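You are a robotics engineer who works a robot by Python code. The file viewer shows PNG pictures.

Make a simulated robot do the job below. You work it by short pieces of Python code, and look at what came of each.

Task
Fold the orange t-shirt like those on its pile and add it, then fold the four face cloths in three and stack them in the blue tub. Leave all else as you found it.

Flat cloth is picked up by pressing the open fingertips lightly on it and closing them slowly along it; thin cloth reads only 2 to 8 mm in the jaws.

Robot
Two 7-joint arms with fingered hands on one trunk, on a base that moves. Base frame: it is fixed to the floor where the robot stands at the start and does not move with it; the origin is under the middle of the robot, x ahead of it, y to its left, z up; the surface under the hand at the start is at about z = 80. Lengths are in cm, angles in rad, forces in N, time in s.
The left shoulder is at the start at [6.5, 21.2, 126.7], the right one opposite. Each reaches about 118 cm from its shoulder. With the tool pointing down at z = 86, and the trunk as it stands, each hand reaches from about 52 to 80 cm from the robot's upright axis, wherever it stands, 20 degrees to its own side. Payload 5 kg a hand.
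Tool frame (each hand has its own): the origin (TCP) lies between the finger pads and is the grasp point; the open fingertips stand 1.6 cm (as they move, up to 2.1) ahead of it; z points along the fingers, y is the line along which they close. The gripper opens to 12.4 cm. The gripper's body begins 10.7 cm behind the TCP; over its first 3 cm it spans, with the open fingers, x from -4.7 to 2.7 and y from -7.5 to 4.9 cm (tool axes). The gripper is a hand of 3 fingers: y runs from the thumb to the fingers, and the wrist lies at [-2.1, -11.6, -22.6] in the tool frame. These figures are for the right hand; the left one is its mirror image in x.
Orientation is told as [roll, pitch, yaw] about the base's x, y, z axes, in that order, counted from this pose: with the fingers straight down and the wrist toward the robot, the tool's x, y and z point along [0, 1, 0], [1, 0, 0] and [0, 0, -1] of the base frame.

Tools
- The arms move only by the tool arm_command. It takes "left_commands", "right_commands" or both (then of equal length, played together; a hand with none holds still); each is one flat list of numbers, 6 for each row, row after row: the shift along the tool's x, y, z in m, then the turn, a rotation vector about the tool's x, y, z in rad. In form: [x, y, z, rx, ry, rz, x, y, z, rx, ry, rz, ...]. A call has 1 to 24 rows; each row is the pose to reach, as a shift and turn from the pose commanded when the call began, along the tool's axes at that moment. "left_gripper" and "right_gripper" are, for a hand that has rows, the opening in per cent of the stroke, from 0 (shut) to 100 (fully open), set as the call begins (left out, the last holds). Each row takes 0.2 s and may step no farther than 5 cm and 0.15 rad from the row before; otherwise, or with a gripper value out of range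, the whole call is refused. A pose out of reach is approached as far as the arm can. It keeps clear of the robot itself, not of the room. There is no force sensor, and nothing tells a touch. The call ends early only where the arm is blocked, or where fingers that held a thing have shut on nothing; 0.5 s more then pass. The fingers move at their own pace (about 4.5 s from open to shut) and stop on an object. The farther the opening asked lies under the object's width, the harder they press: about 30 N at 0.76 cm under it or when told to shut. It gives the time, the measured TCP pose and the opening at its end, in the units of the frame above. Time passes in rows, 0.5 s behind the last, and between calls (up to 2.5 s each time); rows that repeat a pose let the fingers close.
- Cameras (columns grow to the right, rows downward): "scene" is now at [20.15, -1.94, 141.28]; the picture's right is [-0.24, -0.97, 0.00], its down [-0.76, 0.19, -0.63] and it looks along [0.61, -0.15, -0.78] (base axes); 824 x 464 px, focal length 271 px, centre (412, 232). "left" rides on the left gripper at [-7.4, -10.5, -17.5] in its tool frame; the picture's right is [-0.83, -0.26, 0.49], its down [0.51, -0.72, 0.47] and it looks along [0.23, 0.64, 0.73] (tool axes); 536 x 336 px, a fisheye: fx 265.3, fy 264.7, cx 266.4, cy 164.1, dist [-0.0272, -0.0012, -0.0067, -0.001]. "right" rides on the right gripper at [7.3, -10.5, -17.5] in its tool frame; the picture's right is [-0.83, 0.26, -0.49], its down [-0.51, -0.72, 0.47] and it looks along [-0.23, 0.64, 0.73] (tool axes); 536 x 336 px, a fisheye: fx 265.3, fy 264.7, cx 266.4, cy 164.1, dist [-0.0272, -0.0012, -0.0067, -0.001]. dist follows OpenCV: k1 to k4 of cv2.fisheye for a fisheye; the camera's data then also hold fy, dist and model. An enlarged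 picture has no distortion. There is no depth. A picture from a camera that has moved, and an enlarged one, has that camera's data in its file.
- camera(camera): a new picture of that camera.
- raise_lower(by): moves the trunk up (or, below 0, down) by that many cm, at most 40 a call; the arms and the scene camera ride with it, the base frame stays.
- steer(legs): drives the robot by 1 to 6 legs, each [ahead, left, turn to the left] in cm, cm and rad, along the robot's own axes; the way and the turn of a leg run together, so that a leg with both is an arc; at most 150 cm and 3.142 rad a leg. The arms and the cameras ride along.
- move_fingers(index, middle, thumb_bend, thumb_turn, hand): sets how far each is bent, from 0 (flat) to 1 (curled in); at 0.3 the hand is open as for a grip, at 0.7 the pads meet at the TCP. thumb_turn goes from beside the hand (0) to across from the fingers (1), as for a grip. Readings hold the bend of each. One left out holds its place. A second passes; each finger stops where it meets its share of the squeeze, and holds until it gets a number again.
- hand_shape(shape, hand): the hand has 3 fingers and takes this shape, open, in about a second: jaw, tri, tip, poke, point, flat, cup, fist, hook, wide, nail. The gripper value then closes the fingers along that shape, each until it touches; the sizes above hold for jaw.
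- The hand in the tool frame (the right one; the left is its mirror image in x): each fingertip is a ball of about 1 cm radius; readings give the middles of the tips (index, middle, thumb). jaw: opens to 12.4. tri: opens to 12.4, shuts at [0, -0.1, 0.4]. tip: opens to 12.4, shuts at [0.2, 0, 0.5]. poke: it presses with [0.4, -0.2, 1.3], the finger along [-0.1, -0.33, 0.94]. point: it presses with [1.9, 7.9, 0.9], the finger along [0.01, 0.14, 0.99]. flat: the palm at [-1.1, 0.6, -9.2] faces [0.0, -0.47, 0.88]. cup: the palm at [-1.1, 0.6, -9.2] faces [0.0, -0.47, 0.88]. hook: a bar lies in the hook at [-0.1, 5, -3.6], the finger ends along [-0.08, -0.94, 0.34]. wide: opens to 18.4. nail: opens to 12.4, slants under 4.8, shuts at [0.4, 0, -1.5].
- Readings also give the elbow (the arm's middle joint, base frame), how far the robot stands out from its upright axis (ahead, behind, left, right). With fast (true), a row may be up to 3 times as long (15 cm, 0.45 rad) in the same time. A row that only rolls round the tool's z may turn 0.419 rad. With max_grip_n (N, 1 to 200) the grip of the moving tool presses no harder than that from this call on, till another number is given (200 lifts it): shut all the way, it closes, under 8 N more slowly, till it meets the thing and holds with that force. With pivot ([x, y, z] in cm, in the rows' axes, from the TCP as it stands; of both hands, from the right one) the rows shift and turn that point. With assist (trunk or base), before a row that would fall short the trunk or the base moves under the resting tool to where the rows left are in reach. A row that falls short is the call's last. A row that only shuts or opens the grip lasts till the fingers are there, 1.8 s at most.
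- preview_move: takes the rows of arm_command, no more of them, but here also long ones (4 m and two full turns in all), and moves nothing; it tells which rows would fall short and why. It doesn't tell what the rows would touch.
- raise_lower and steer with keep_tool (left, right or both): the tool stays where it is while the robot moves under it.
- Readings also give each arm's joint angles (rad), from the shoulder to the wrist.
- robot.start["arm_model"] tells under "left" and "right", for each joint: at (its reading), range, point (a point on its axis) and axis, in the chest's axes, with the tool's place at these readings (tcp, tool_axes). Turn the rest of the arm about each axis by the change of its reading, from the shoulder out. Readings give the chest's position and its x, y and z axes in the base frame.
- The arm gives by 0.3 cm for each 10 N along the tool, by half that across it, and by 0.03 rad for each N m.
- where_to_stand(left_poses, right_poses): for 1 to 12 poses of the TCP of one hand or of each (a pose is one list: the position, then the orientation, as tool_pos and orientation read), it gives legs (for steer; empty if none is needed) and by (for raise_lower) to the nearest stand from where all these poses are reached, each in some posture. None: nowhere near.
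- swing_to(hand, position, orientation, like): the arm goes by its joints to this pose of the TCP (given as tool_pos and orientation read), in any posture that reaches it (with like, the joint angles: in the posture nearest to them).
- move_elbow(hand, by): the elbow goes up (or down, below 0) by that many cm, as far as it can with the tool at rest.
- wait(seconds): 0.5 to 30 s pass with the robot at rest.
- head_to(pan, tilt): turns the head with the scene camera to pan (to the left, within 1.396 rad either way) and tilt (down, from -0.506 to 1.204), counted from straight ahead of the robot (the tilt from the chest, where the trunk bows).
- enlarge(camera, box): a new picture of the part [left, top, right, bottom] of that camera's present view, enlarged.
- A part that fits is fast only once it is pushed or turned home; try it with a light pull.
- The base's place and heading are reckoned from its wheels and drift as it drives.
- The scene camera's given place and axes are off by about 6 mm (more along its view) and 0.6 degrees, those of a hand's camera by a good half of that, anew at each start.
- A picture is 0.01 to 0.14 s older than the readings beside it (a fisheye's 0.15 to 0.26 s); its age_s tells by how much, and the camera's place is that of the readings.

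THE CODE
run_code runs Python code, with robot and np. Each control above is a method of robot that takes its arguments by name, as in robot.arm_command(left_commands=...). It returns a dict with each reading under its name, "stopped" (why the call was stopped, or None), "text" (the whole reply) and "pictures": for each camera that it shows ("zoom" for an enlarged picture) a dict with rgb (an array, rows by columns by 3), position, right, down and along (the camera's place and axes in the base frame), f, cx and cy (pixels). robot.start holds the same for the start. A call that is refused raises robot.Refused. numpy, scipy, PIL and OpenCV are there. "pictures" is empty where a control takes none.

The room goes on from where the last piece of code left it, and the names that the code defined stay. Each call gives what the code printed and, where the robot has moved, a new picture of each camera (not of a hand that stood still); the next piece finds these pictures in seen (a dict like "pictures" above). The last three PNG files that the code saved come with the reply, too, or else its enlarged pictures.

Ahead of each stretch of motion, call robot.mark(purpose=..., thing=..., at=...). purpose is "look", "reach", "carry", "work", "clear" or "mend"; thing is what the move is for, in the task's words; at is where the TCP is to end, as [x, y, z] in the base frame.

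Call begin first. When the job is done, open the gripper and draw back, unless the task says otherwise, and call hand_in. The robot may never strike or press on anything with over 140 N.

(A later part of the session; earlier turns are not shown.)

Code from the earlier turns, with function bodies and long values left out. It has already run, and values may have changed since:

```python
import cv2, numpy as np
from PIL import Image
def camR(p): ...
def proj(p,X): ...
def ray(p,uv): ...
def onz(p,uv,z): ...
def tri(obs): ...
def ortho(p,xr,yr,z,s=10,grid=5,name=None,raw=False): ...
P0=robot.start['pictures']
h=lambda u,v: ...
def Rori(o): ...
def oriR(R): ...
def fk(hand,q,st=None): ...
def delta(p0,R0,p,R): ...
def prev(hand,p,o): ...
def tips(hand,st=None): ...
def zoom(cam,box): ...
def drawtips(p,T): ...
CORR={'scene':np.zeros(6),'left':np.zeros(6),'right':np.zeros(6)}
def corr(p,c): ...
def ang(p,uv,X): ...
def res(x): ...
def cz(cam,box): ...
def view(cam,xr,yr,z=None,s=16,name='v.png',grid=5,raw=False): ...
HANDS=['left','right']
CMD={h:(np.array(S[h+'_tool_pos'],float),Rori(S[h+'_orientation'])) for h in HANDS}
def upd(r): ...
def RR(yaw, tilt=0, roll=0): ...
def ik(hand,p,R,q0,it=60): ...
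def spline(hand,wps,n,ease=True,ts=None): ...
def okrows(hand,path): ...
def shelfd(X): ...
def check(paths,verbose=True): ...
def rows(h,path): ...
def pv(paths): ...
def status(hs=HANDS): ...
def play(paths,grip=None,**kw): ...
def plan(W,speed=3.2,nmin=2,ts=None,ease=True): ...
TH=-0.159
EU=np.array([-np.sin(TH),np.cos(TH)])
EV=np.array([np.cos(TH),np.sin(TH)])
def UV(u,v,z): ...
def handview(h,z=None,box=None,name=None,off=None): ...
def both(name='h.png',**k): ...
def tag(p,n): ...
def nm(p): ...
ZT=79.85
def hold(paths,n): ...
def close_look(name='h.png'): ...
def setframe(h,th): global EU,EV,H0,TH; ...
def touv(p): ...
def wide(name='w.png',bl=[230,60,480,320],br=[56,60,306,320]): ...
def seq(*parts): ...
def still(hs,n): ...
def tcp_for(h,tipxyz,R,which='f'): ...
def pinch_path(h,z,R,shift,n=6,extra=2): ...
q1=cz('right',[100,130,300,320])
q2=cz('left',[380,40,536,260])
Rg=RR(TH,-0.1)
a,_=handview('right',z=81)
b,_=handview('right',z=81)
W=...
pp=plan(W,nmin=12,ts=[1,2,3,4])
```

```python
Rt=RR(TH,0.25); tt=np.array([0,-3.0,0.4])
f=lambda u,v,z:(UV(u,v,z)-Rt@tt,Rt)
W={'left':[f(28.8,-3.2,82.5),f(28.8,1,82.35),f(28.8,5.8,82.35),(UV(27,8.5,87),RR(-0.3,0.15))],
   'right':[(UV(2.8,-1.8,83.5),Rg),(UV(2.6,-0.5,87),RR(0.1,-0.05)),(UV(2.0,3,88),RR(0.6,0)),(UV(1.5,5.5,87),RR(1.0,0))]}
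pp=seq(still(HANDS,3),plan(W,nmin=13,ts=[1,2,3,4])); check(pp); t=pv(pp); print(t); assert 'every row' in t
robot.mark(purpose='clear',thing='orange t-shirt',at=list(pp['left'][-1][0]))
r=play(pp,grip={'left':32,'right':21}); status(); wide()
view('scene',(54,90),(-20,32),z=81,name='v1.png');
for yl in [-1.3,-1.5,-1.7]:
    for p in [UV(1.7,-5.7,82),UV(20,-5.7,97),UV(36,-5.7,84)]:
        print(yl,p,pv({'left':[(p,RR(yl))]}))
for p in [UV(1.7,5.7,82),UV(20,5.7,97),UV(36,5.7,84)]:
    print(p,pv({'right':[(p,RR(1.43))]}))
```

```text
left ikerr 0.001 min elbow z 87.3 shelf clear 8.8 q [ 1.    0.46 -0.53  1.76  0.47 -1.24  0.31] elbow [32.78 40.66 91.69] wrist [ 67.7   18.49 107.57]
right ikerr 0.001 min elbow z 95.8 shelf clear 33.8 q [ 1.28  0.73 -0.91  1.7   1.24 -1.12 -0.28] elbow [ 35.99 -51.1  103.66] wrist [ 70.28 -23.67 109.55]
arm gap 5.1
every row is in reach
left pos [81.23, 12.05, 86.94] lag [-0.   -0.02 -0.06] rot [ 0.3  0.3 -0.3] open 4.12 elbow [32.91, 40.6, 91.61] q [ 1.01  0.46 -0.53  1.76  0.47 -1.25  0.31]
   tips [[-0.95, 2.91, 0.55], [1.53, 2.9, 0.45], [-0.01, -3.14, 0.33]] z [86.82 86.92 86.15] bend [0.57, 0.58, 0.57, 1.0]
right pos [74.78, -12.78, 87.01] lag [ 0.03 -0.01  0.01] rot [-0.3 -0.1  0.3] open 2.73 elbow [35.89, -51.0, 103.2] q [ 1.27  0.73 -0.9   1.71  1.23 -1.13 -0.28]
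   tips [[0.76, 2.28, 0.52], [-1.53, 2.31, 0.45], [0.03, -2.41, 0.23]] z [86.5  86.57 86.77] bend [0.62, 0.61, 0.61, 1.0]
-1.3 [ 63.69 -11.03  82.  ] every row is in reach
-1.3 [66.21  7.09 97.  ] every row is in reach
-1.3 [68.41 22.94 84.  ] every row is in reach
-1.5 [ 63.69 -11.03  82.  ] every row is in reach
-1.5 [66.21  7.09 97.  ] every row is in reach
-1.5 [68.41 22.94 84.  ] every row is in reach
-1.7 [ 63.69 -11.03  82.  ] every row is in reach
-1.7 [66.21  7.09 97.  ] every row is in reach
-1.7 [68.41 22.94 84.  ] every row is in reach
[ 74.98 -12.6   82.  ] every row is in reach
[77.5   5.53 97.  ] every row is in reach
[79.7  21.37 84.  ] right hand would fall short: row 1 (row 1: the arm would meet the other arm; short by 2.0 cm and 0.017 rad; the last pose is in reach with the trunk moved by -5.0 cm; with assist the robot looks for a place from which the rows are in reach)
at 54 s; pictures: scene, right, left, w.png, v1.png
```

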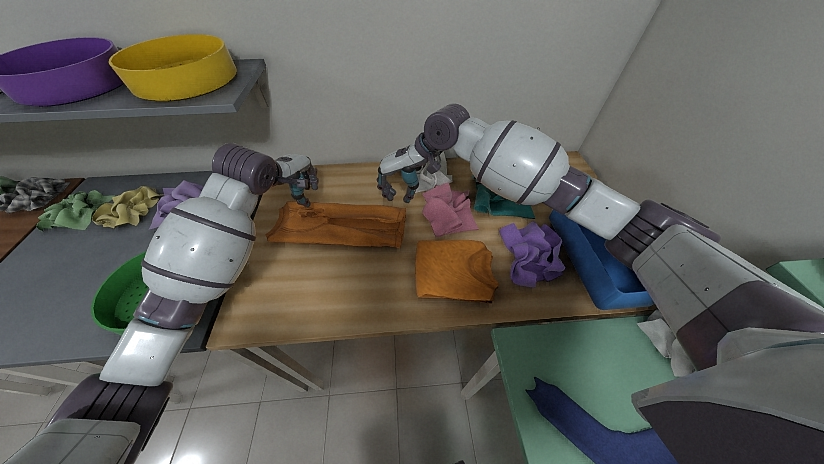

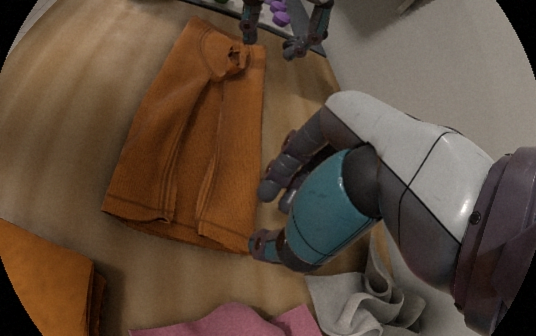

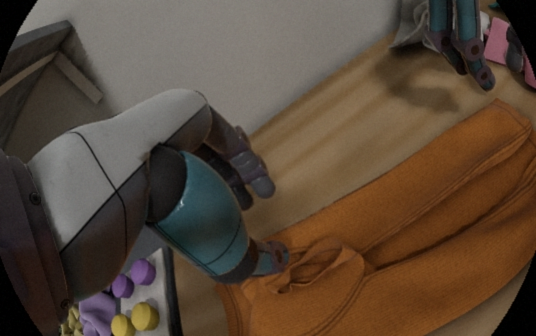

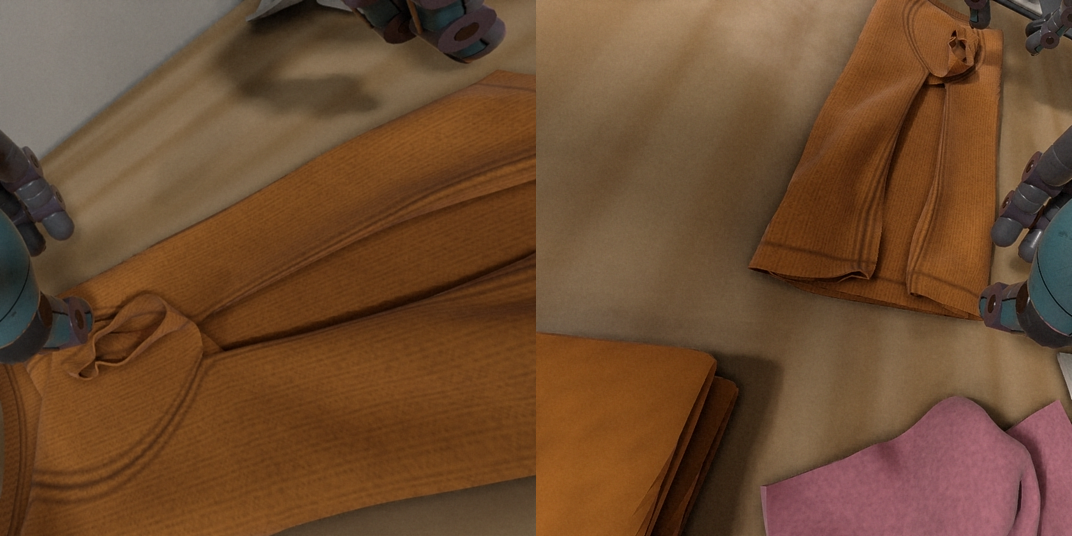

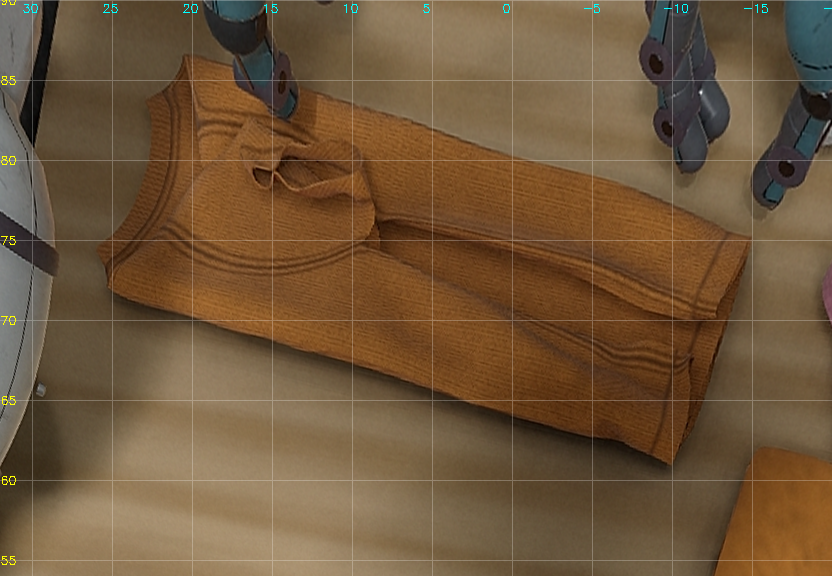

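```python
q1=cz('right',[195,10,285,100]); q2=cz('left',[260,205,390,325]); q3=cz('right',[90,170,270,270])
Image.fromarray(np.hstack([q1['rgb'],q2['rgb'],q3['rgb']])).save('h.png')
view('scene',(54,90),(-20,32),z=80.5,s=20,grid=2,name='v1.png');
setframe([68.3,-12.8],-0.305)
YL=TH-np.pi/2+0.25; YR=TH+np.pi/2
W={'left':[(UV(14,-5,88),RR(-1.0,0.0)),(UV(1.7,-5.4,84),RR(YL,0.0)),(UV(20,-5.4,97),RR(YL,0.2)),(UV(37,-5.4,85),RR(YL,0.3))],
   'right':[(UV(1.7,5.4,85),RR(YR,0)),(UV(1.7,5.4,84),RR(YR,0)),(UV(20,5.4,97),RR(YR,0)),(UV(37,5.4,85),RR(YR,0))]}
pp=plan(W,nmin=24,ts=[1,2,3,4]); check(pp); print(pv(pp))
```

```text
left ikerr 0.001 min elbow z 91.7 shelf clear 3.8 q [ 1.11  0.63 -0.47  1.31  1.71 -1.56 -1.34] elbow [33.84 48.02 97.79] wrist [ 77.36  41.7  103.12]
right ikerr 0.001 min elbow z 102.6 shelf clear 4.7 q [ 1.52  0.04 -1.06  0.98  1.23 -1.09 -0.55] elbow [ 49.78 -19.96 105.98] wrist [ 83.12   9.19 107.55]
arm gap 2.8
every row is in reach
at 54 s; pictures: scene, h.png, v1.png
```

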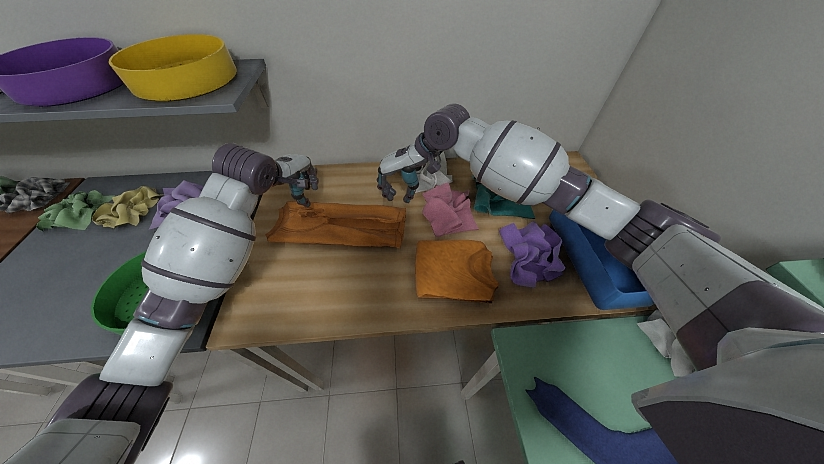

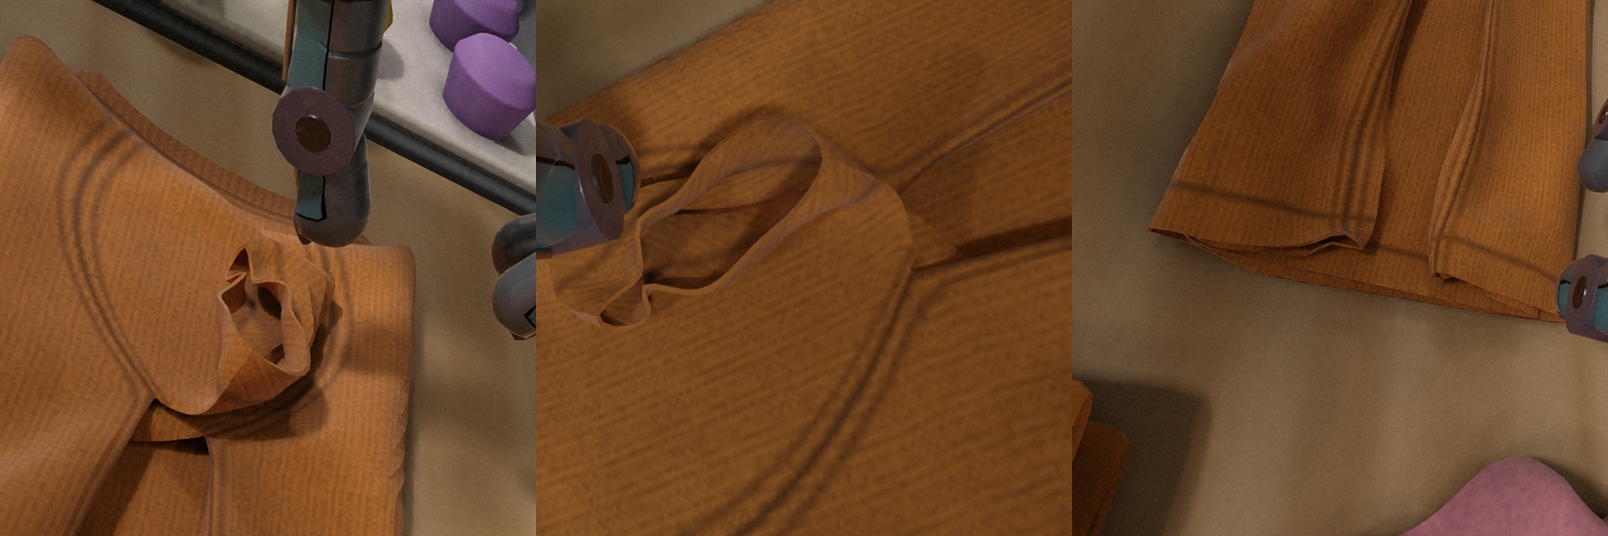

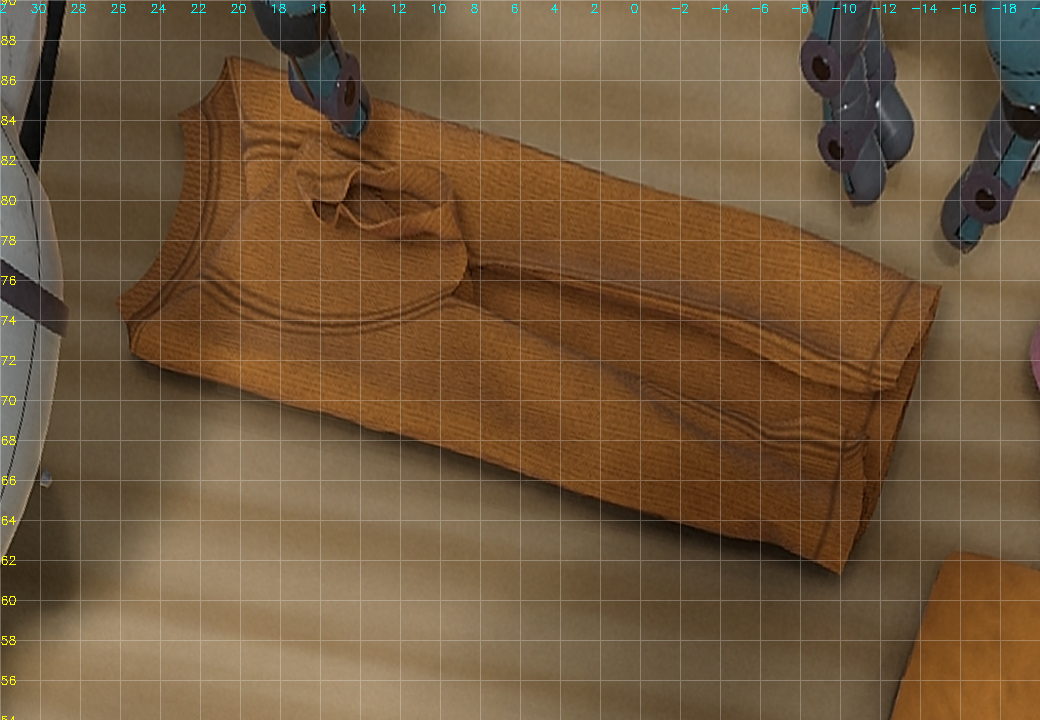

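```python
setframe([68.45,-12.65],-0.31)
YL=TH-np.pi/2+0.2; YR=TH+np.pi/2
Rt=RR(TH,0.25); tt=np.array([0,-3.1,0.35]); g=lambda x,y,z:(np.array([x,y,z])-Rt@tt,Rt)
pa=plan({'left':[g(74.8,14.0,85.2),g(74.6,14.0,83.2),g(78,12.9,83.1),g(82.5,11.5,83.1)]},nmin=11,ts=[1.3,2,3,4.3])
robot.mark(purpose='mend',thing='orange t-shirt',at=list(pa['left'][-1][0]))
keep=CMD['left']; CMD['left']=pa['left'][-1]
pb=plan({'left':[(UV(24,7,88),RR(-0.6,0.15)),(UV(10,-4.5,88),RR(-1.3,0.0)),(UV(1.7,-5.4,84),RR(YL,-0.1))],
         'right':[(UV(1.6,5.2,86),RR(1.1,0.03)),(UV(1.7,5.0,85),RR(1.2,0.08)),(UV(1.7,4.9,84),RR(YR,0.11))]},nmin=13,ts=[1,2,3])
CMD['left']=keep
pp={'left':pa['left']+pb['left'],'right':[CMD['right']]*len(pa['left'])+pb['right']}
check(pp); t=pv(pp); print(t,len(pp['left'])); assert 'every row' in t
r=play(pa)
robot.mark(purpose='reach',thing='orange t-shirt',at=list(UV(1.7,-5.4,84)))
r=play(pb,grip={'left':22}); status(); both(z=80.5)
view('scene',(54,90),(-20,32),z=80.5,s=20,grid=2,name='v1.png');
```

```text
left ikerr 0.001 min elbow z 89.3 shelf clear 5.7 q [ 1.23  0.32 -0.93  1.68  1.18 -1.46 -0.66] elbow [41.11 33.6  95.84] wrist [ 66.96  -0.4  107.6 ]
right ikerr 0.000 min elbow z 101.5 shelf clear 37.2 q [ 1.21  0.73 -0.86  1.62  1.47 -1.08 -0.7 ] elbow [ 34.57 -50.86 101.52] wrist [ 71.4  -26.49 105.14]
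arm gap 2.1
every row is in reach 33
left pos [63.9, -9.39, 83.97] lag [ 0.07 -0.01 -0.03] rot [ 0.1  0.2 -0.2] open 2.49 elbow [41.01, 33.5, 95.79] q [ 1.23  0.32 -0.93  1.68  1.18 -1.47 -0.66]
   tips [[-0.75, 2.3, 0.53], [1.49, 2.37, 0.53], [0.02, -2.52, 0.33]] z [83.21 83.21 83.9 ] bend [0.61, 0.61, 0.62, 1.0]
right pos [73.65, -12.53, 84.0] lag [ 0.01 -0.    0.  ] rot [0.1 0.2 0.4] open 2.73 elbow [34.6, -50.99, 101.81] q [ 1.22  0.73 -0.88  1.62  1.47 -1.08 -0.69]
   tips [[0.76, 2.28, 0.52], [-1.53, 2.31, 0.45], [0.03, -2.41, 0.23]] z [83.73 83.8  83.51] bend [0.62, 0.61, 0.61, 1.0]
at 61 s; pictures: scene, right, left, h.png, v1.png
```

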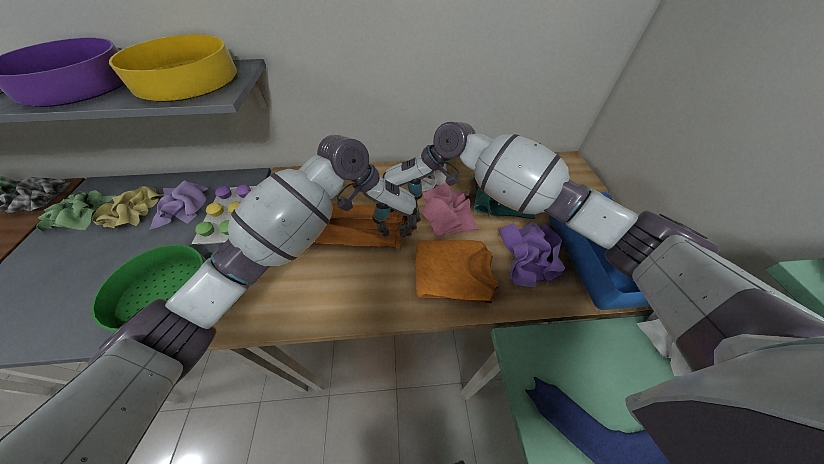

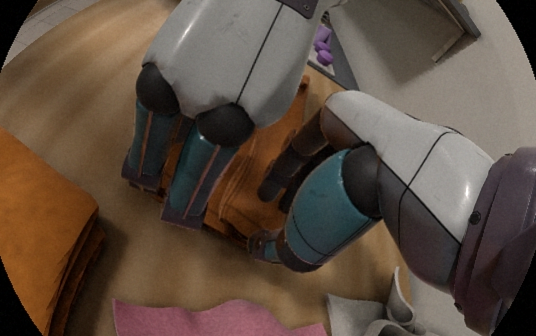

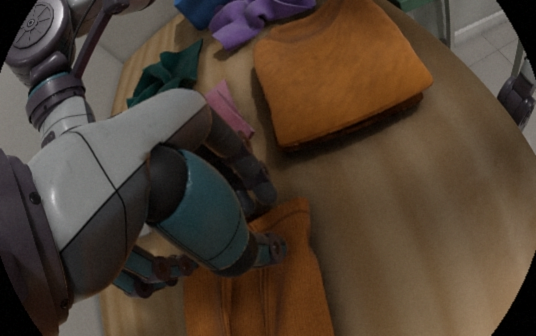

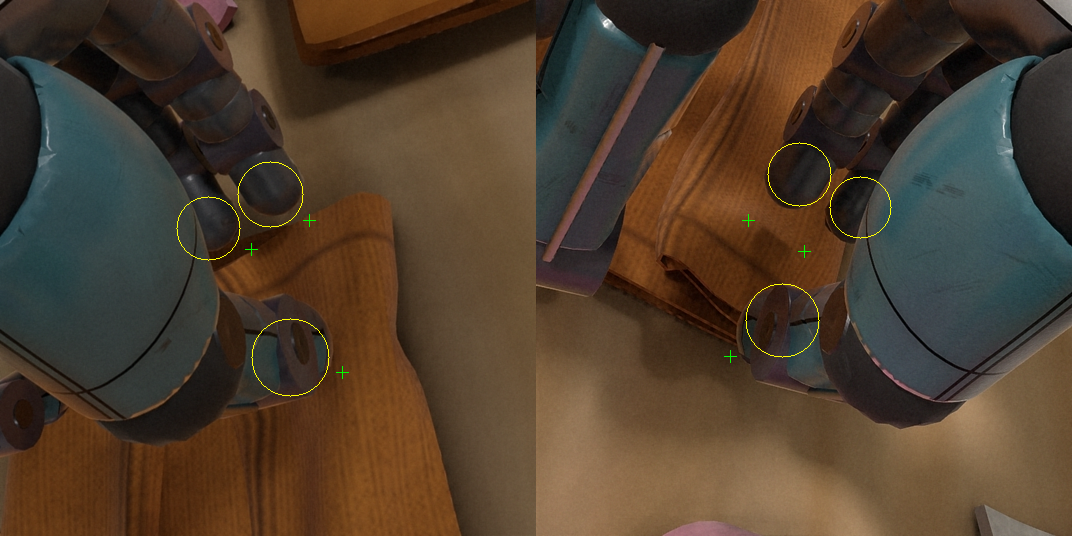

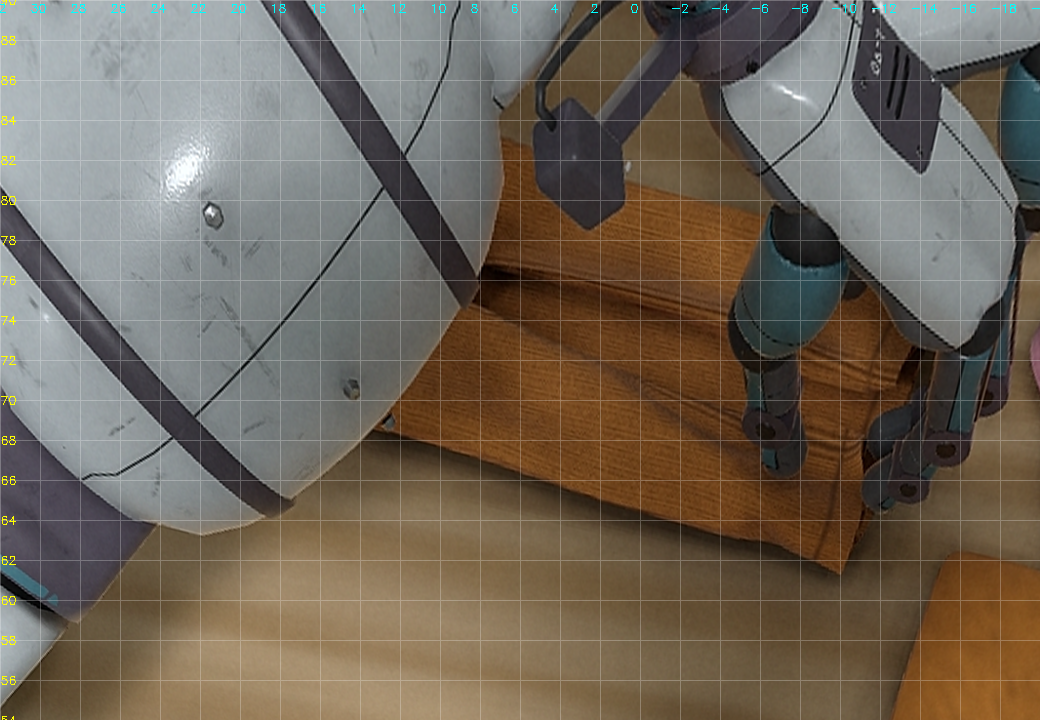

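```python
W={'left':[(UV(1.3,-5.7,81.5),RR(YL,-0.1))],'right':[(UV(1.7,5.0,81.85),RR(YR,0.11))]}
pp=plan(W,nmin=4)
robot.mark(purpose='reach',thing='orange t-shirt',at=list(UV(1.3,-5.7,81.5)))
r=play(pp); status(); close_look()
Image.fromarray(cz('right',[240,20,340,130])['rgb']).save('h2.png')
```

```text
left pos [63.44, -9.76, 81.84] lag [ 0.02 -0.09  0.34] rot [-0.4  0.5 -0.5] open 2.7 elbow [40.2, 33.4, 94.9] q [ 1.2   0.32 -0.94  1.66  1.16 -1.44 -0.68]
   tips [[-0.81, 2.16, 0.51], [1.53, 2.21, 0.45], [0.02, -2.52, 0.33]] z [81.12 81.19 81.75] bend [0.62, 0.63, 0.61, 1.0]
right pos [73.69, -12.58, 82.25] lag [-0.04 -0.02  0.4 ] rot [ 0.5 -0.1  0.6] open 2.78 elbow [34.42, -50.6, 101.11] q [ 1.2   0.72 -0.88  1.6   1.46 -1.06 -0.71]
   tips [[0.76, 2.28, 0.52], [-1.53, 2.31, 0.45], [0.03, -2.41, 0.23]] z [81.97 82.04 81.77] bend [0.62, 0.61, 0.61, 1.0]
at 63 s; pictures: scene, right, left, h.png, h2.png
```

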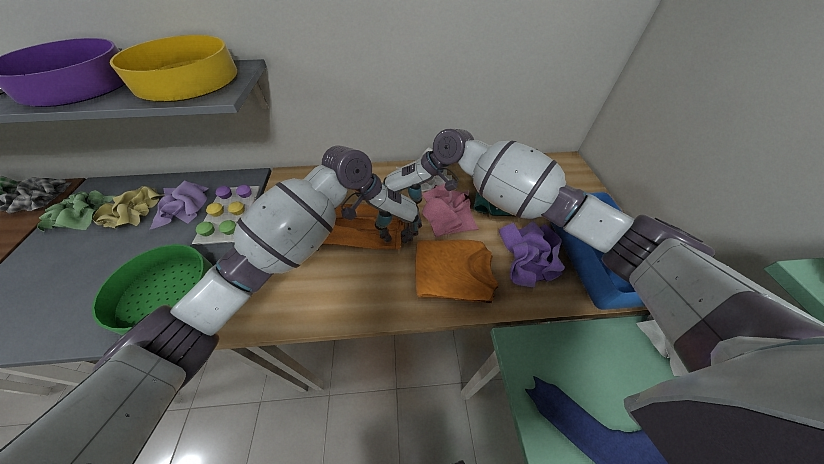

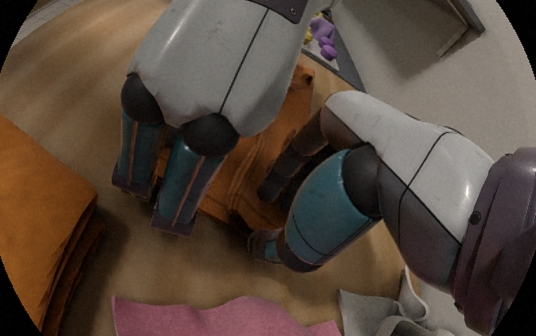

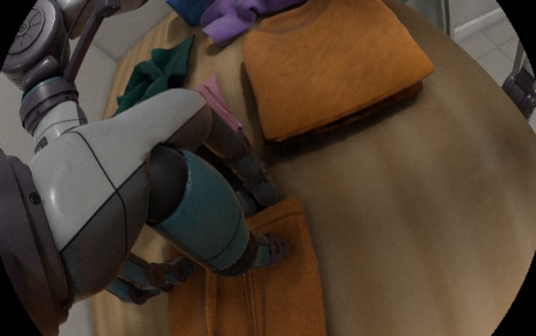

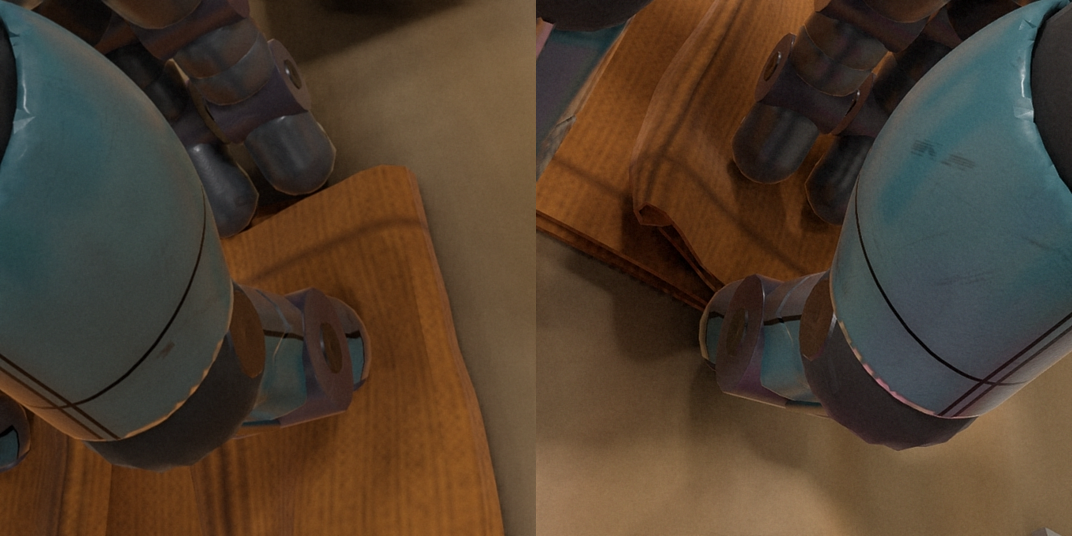

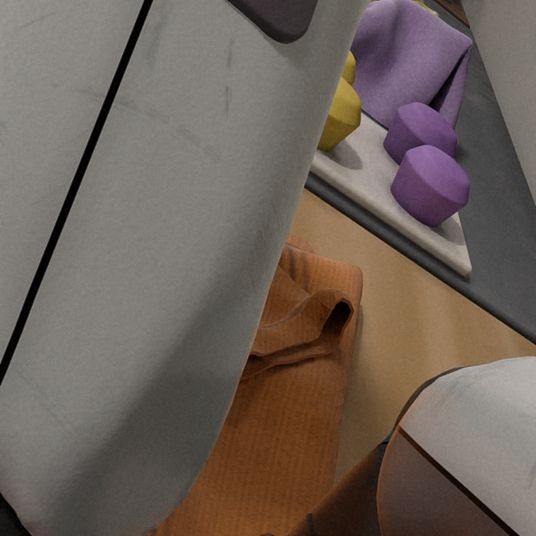

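```python
pp={'left':pinch_path('left',81.6,RR(YL,-0.06),EU*0.8,n=5),'right':pinch_path('right',82.0,RR(YR,0.07),EU*0.8,n=5)}
r=play(pp,grip={'left':0,'right':0}); status()
W={'left':[(UV(3.2,-5.7,86),RR(YL,0.0))],'right':[(UV(3.4,5.0,86.3),RR(YR,0.03))]}
pp=plan(W,nmin=5)
robot.mark(purpose='work',thing='orange t-shirt',at=list(pp['left'][-1][0]))
r=play(pp); status(); close_look()
Image.fromarray(cz('scene',[350,190,430,265])['rgb']).save('h2.png')
Image.fromarray(cz('right',[110,130,300,290])['rgb']).save('h3.png')
```

```text
left pos [63.62, -8.9, 81.82] lag [-0.04  0.01  0.22] rot [ 0.6  0.5 -0.4] open 0.0 elbow [39.6, 34.31, 94.6] q [ 1.19  0.34 -0.92  1.67  1.18 -1.42 -0.7 ]
   tips [[-1.16, 0.55, 0.62], [1.5, 0.59, 0.44], [-0.02, -1.17, 0.51]] z [81.16 81.35 81.39] bend [0.7, 0.71, 0.7, 1.0]
right pos [73.91, -11.62, 82.25] lag [-0.06  0.17  0.25] rot [-0.2 -0.4 -0.1] open 0.0 elbow [35.4, -49.79, 101.31] q [ 1.22  0.7  -0.9   1.59  1.43 -1.09 -0.68]
   tips [[0.79, 0.7, 0.63], [-1.59, 0.45, 0.4], [0.07, -1.36, 0.52]] z [81.67 81.89 81.63] bend [0.69, 0.71, 0.7, 1.0]
left pos [64.02, -7.84, 86.02] lag [0.02 0.02 0.02] rot [-0.  -0.  -0.4] open 0.0 elbow [39.93, 35.61, 95.4] q [ 1.2   0.36 -0.86  1.71  1.26 -1.44 -0.7 ]
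   tips [[-1.09, 0.45, 0.57], [1.5, 0.59, 0.44], [0.05, -1.17, 0.51]] z [85.45 85.58 85.51] bend [0.7, 0.71, 0.7, 1.0]
right pos [74.17, -10.94, 86.24] lag [-0.08 -0.   -0.06] rot [-0.3  0.4 -0.1] open 0.0 elbow [37.1, -49.4, 102.92] q [ 1.28  0.69 -0.9   1.62  1.41 -1.16 -0.6 ]
   tips [[0.78, 0.81, 0.61], [-1.65, -0.06, 0.34], [0.19, -1.12, 0.43]] z [85.66 85.89 85.77] bend [0.69, 0.72, 0.7, 1.0]
at 66 s; pictures: scene, right, left, h.png, h2.png, h3.png
```

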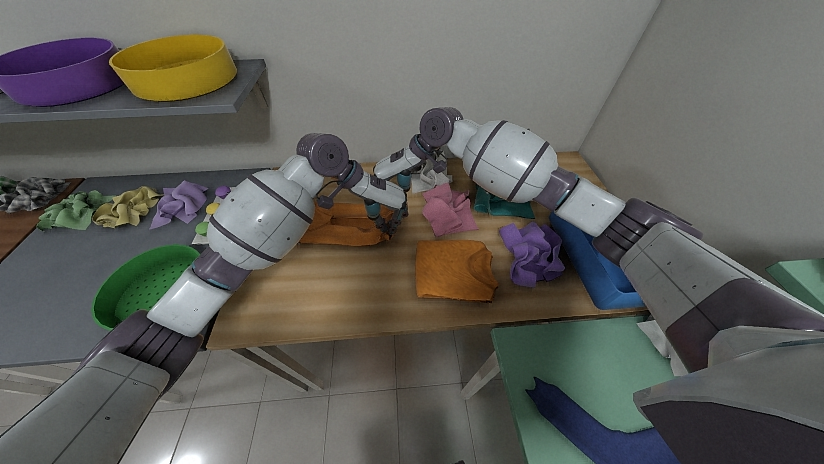

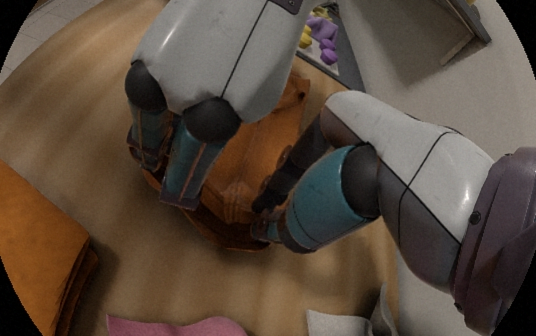

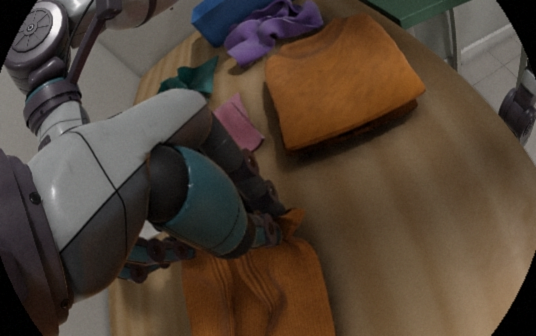

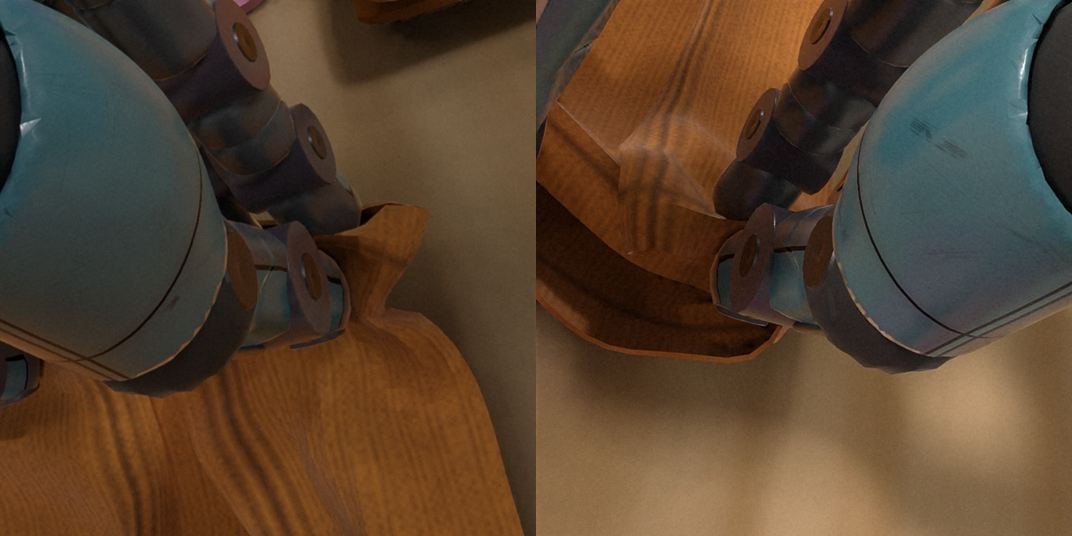

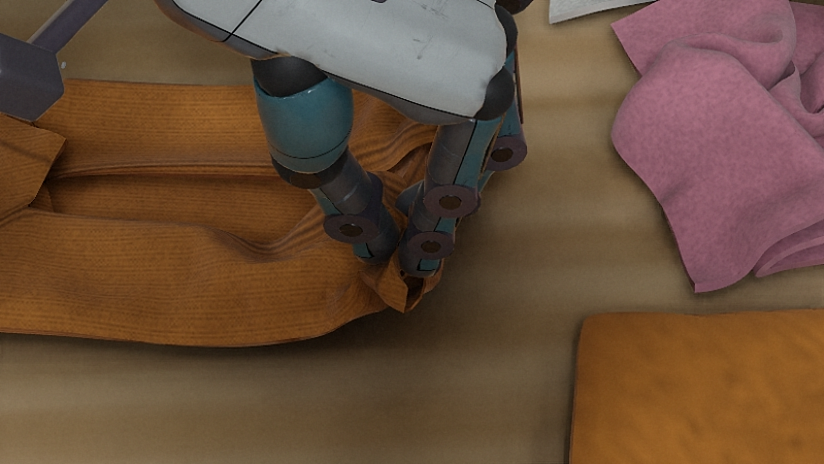

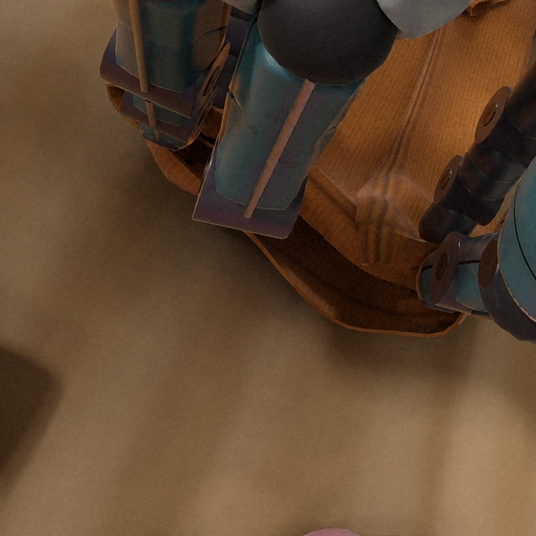

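```python
W={'left':[(UV(9,-6.0,92),RR(YL,0.08)),(UV(19,-6.2,95.5),RR(YL,0.18)),(UV(29,-6.2,92.5),RR(YL,0.28)),(UV(38,-6.2,84.6),RR(YL,0.35))],
   'right':[(UV(9,5.5,92.3),RR(YR,0)),(UV(19,5.8,95.8),RR(YR,-0.03)),(UV(29,5.8,92.8),RR(YR,-0.08)),(UV(38,5.8,84.9),RR(YR,-0.12))]}
pp=plan(W,nmin=20,ts=[1,2.2,3.4,4.8]); check(pp); t=pv(pp); print(t); assert 'every row' in t
robot.mark(purpose='work',thing='orange t-shirt',at=list(pp['left'][-1][0]))
r=play(pp); status(); wide()
view('scene',(60,94),(-8,32),z=81.5,s=20,grid=2,name='v1.png');
```

```text
left ikerr 0.001 min elbow z 95.6 shelf clear 3.5 q [ 1.13  0.63 -0.48  1.23  1.78 -1.6  -1.43] elbow [34.33 48.1  98.38] wrist [ 78.28  43.69 101.81]
right ikerr 0.001 min elbow z 103.3 shelf clear 0.8 q [ 1.59 -0.05 -1.11  0.82  1.21 -1.15 -0.56] elbow [ 50.75 -15.51 109.05] wrist [ 84.89  12.74 108.68]
arm gap 2.8
every row is in reach
left pos [74.19, 25.48, 84.6] lag [0.05 0.05 0.  ] rot [0.1 0.3 0.3] open 0.0 elbow [34.4, 48.1, 98.4] q [ 1.13  0.63 -0.48  1.23  1.77 -1.61 -1.44]
   tips [[-1.09, 0.45, 0.57], [1.5, 0.59, 0.44], [0.05, -1.17, 0.51]] z [84.21 84.39 83.72] bend [0.7, 0.71, 0.7, 1.0]
right pos [85.48, 21.85, 84.9] lag [-0.09  0.08  0.  ] rot [ 0.2 -0.2 -0.1] open 0.0 elbow [51.0, -15.8, 109.59] q [ 1.61 -0.04 -1.15  0.82  1.25 -1.14 -0.55]
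   tips [[0.78, 0.81, 0.61], [-1.65, -0.06, 0.34], [0.19, -1.12, 0.43]] z [84.19 84.57 84.61] bend [0.69, 0.72, 0.7, 1.0]
at 71 s; pictures: scene, right, left, w.png, v1.png
```

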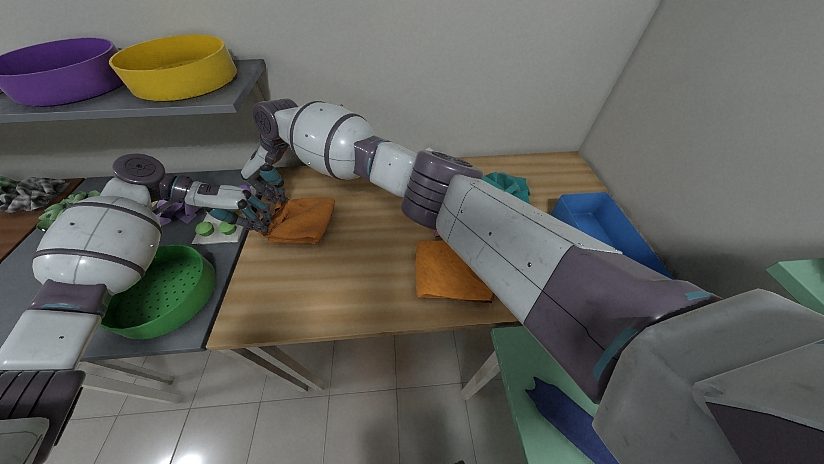

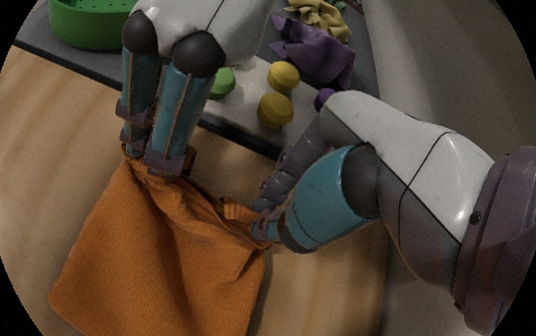

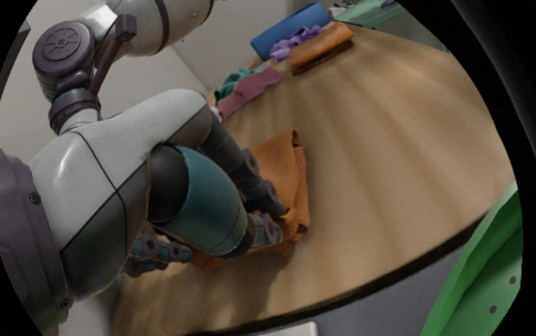

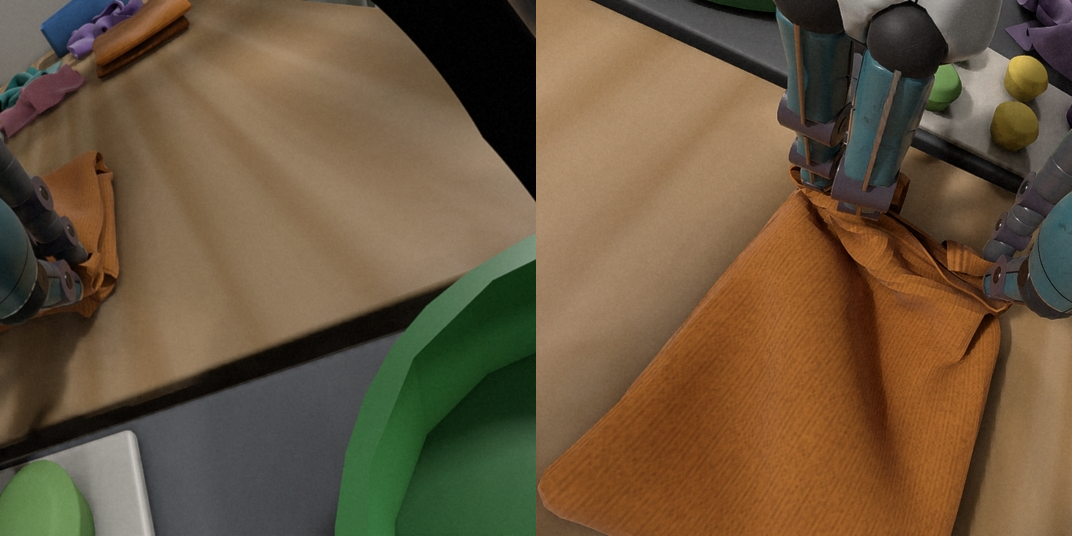

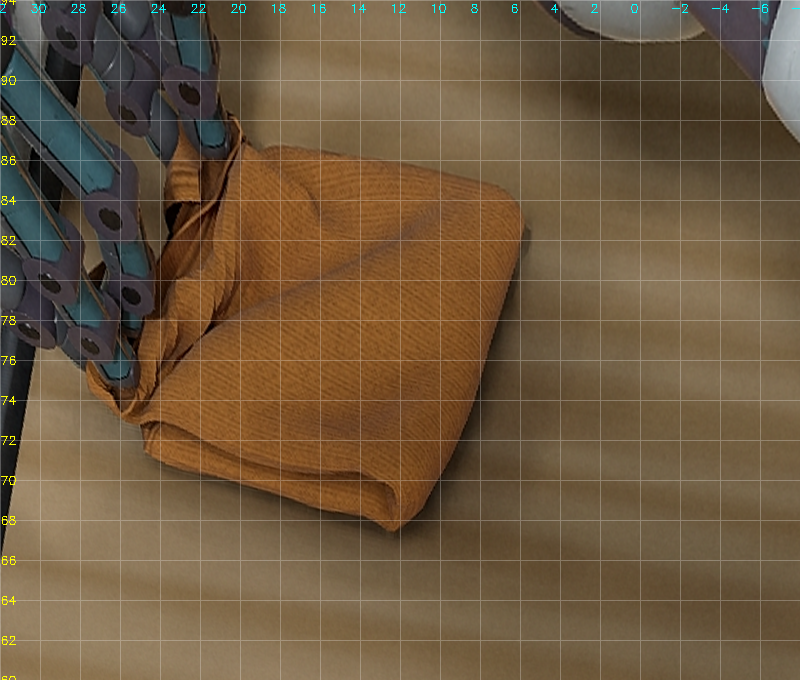

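```python
W={'left':[(UV(34.5,-6.5,87),RR(YL,0.3)),(UV(35.8,-6.7,84.4),RR(YL,0.3))],
   'right':[(UV(34.5,5.8,87.2),RR(YR,-0.02)),(UV(35.8,5.8,84.7),RR(YR,-0.05))]}
pp=plan(W,nmin=7,ts=[1,2]); check(pp)
r=play(pp)
Rl=RR(YL,-0.15); Rr=RR(YR,0.22); tf=np.array([0.35,2.9,0.5]); tt=np.array([0,-3.0,0.35])
fl=lambda u,v,z:(UV(u,v,z)-Rl@tf,Rl); fr=lambda u,v,z:(UV(u,v,z)-Rr@tt,Rr)
W={'left':[fl(32.8,-5.6,84.0),fl(36,-5.2,83.4),fl(40.5,-5.2,83.2),(UV(41.5,-6,87),RR(YL,0.1))],
   'right':[fr(32.8,4.8,84.3),fr(36,4.4,83.8),fr(40.5,4.4,83.6),(UV(41,4.5,87.5),RR(YR,0.3))]}
pp=seq(still(HANDS,3),plan(W,nmin=12,ts=[1.3,2.2,3.3,4.3])); check(pp); t=pv(pp); print(t); assert 'every row' in t
robot.mark(purpose='clear',thing='orange t-shirt',at=list(pp['left'][-1][0]))
r=play(pp,grip={'left':32,'right':32}); status(); wide()
view('scene',(60,94),(-8,32),z=81.5,s=20,grid=2,name='v1.png');
```

```text
left ikerr 0.001 min elbow z 97.9 shelf clear 5.0 q [ 1.11  0.64 -0.5   1.32  1.73 -1.57 -1.37] elbow [33.63 48.35 97.85] wrist [ 77.05  40.87 102.52]
right ikerr 0.001 min elbow z 107.4 shelf clear 1.9 q [ 1.56  0.05 -1.13  0.96  1.26 -1.1  -0.53] elbow [ 50.47 -20.2  107.44] wrist [ 83.73   9.08 107.8 ]
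arm gap 4.9
left ikerr 0.001 min elbow z 97.8 shelf clear 1.6 q [ 1.22  0.68 -0.56  1.3   1.62 -1.63 -1.34] elbow [ 35.87  49.74 101.77] wrist [ 79.02  42.18 108.3 ]
right ikerr 0.001 min elbow z 102.3 shelf clear 4.7 q [ 1.44  0.06 -0.98  1.05  1.34 -0.88 -0.66] elbow [ 48.18 -21.19 102.93] wrist [ 81.85   7.49 105.63]
arm gap 2.1
every row is in reach
left pos [75.46, 28.81, 86.98] lag [ 0.06  0.11 -0.02] rot [-0.1  0.2  0.1] open 3.97 elbow [35.91, 49.8, 101.7] q [ 1.22  0.68 -0.56  1.29  1.62 -1.64 -1.35]
   tips [[-0.94, 2.93, 0.47], [1.53, 2.94, 0.47], [0.05, -3.13, 0.34]] z [86.81 86.81 86.33] bend [0.57, 0.57, 0.57, 1.0]
right pos [85.22, 25.06, 87.49] lag [-0.02  0.04 -0.01] rot [-0.2 -0.2 -0.1] open 4.09 elbow [48.29, -21.29, 103.01] q [ 1.45  0.07 -0.99  1.05  1.35 -0.87 -0.66]
   tips [[0.9, 2.9, 0.52], [-1.59, 3.02, 0.52], [-0.05, -3.09, 0.41]] z [87.85 87.89 86.18] bend [0.57, 0.57, 0.57, 1.0]
at 77 s; pictures: scene, right, left, w.png, v1.png
```

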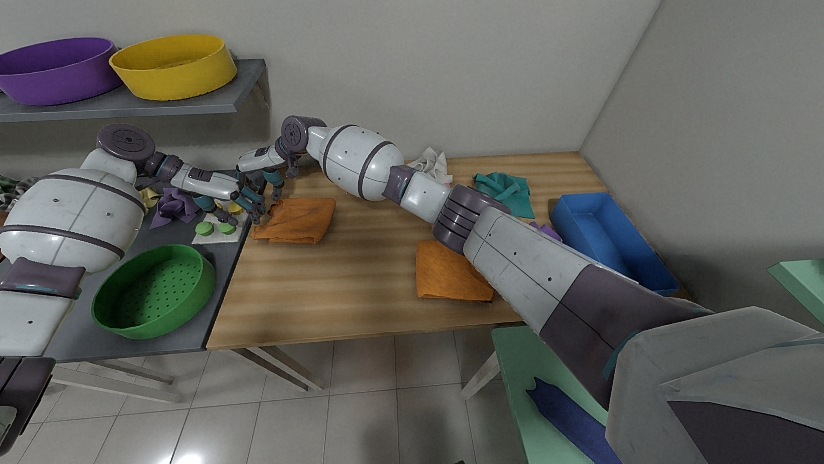

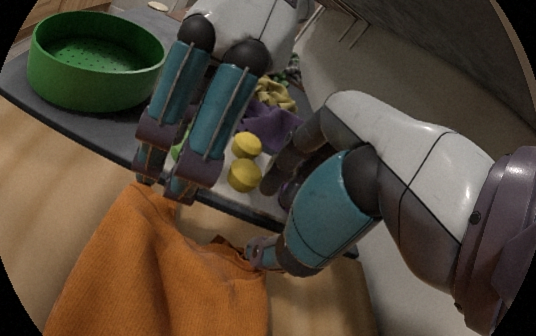

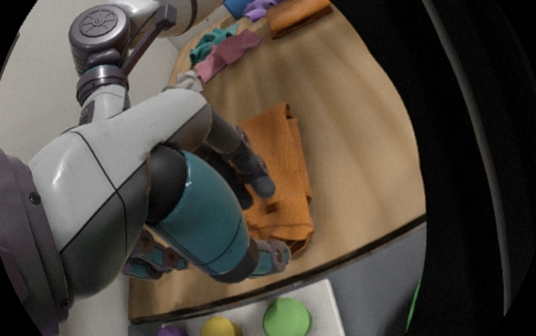

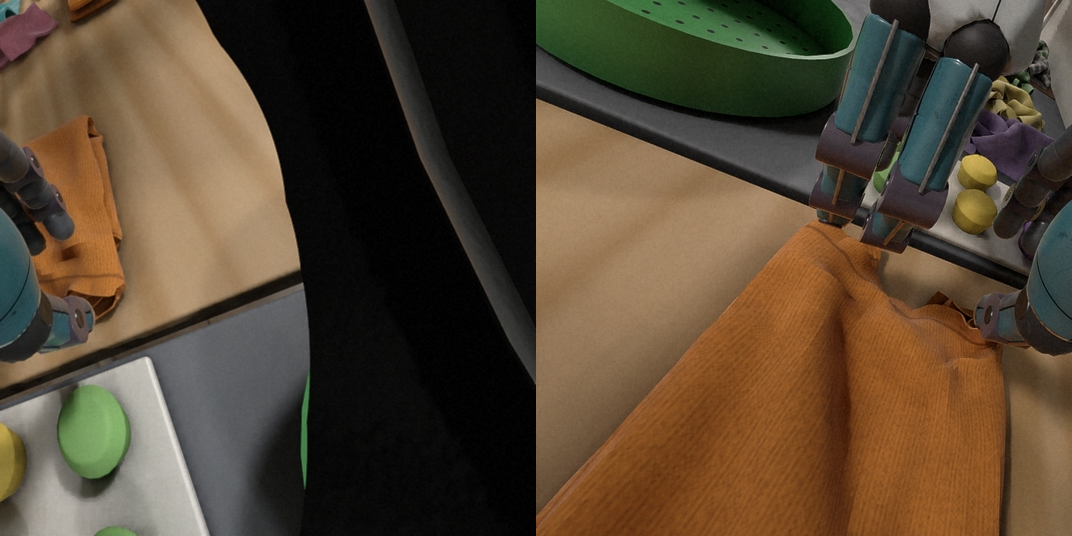

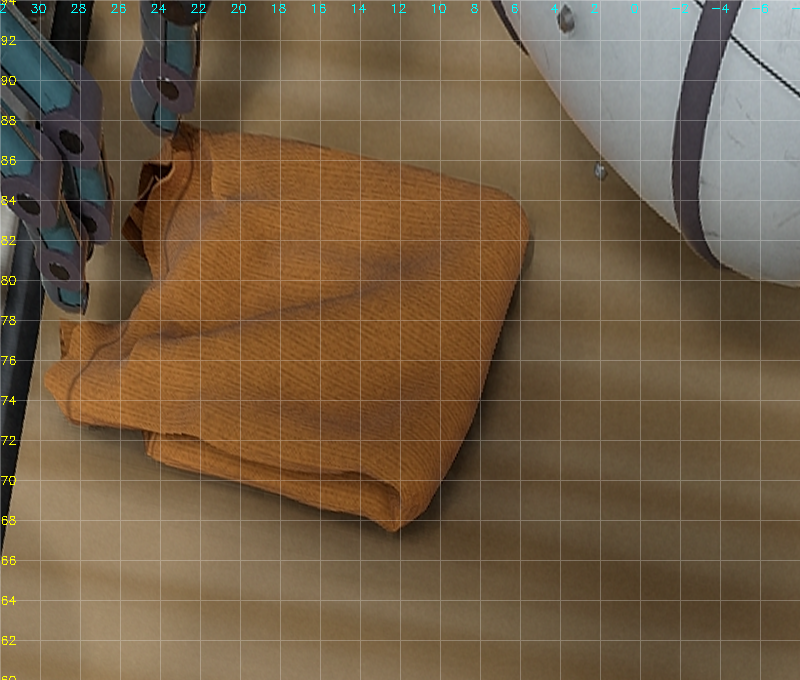

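```python
qw=cz('left',[150,0,400,120]); qs=cz('scene',[700,220,824,340])
Image.fromarray(qw['rgb']).resize((1072,1072),Image.BICUBIC).save('h.png')
Image.fromarray(P0['scene']['rgb'][200:360,660:824]).resize((164*5,160*5),Image.BICUBIC).save('h2.png')
ps=corr(P0['scene'],CORR['scene'])
for z in [105,110,113.5,118]: print(z,onz(ps,(779,261),z),onz(ps,(824,259),z),onz(ps,(824,312),z))
print(onz(ps,(580,151),ZT),onz(ps,(697,308),ZT),onz(ps,(207,349),ZT))
```

```text
105 [ 27.42 -65.91 105.  ] [ 25.95 -73.52 105.  ] [ 19.34 -63.1  105.  ]
110 [ 26.28 -57.29 110.  ] [ 25.01 -63.87 110.  ] [ 19.29 -54.86 110.  ]
113.5 [ 25.48 -51.25 113.5 ] [ 24.35 -57.11 113.5 ] [ 19.26 -49.09 113.5 ]
118 [ 24.45 -43.49 118.  ] [ 23.5  -48.42 118.  ] [ 19.22 -41.67 118.  ]
[ 89.82 -87.19  79.85] [ 27.7  -75.7   79.85] [45.72 36.11 79.85]
at 77 s; pictures: h.png, h2.png
```

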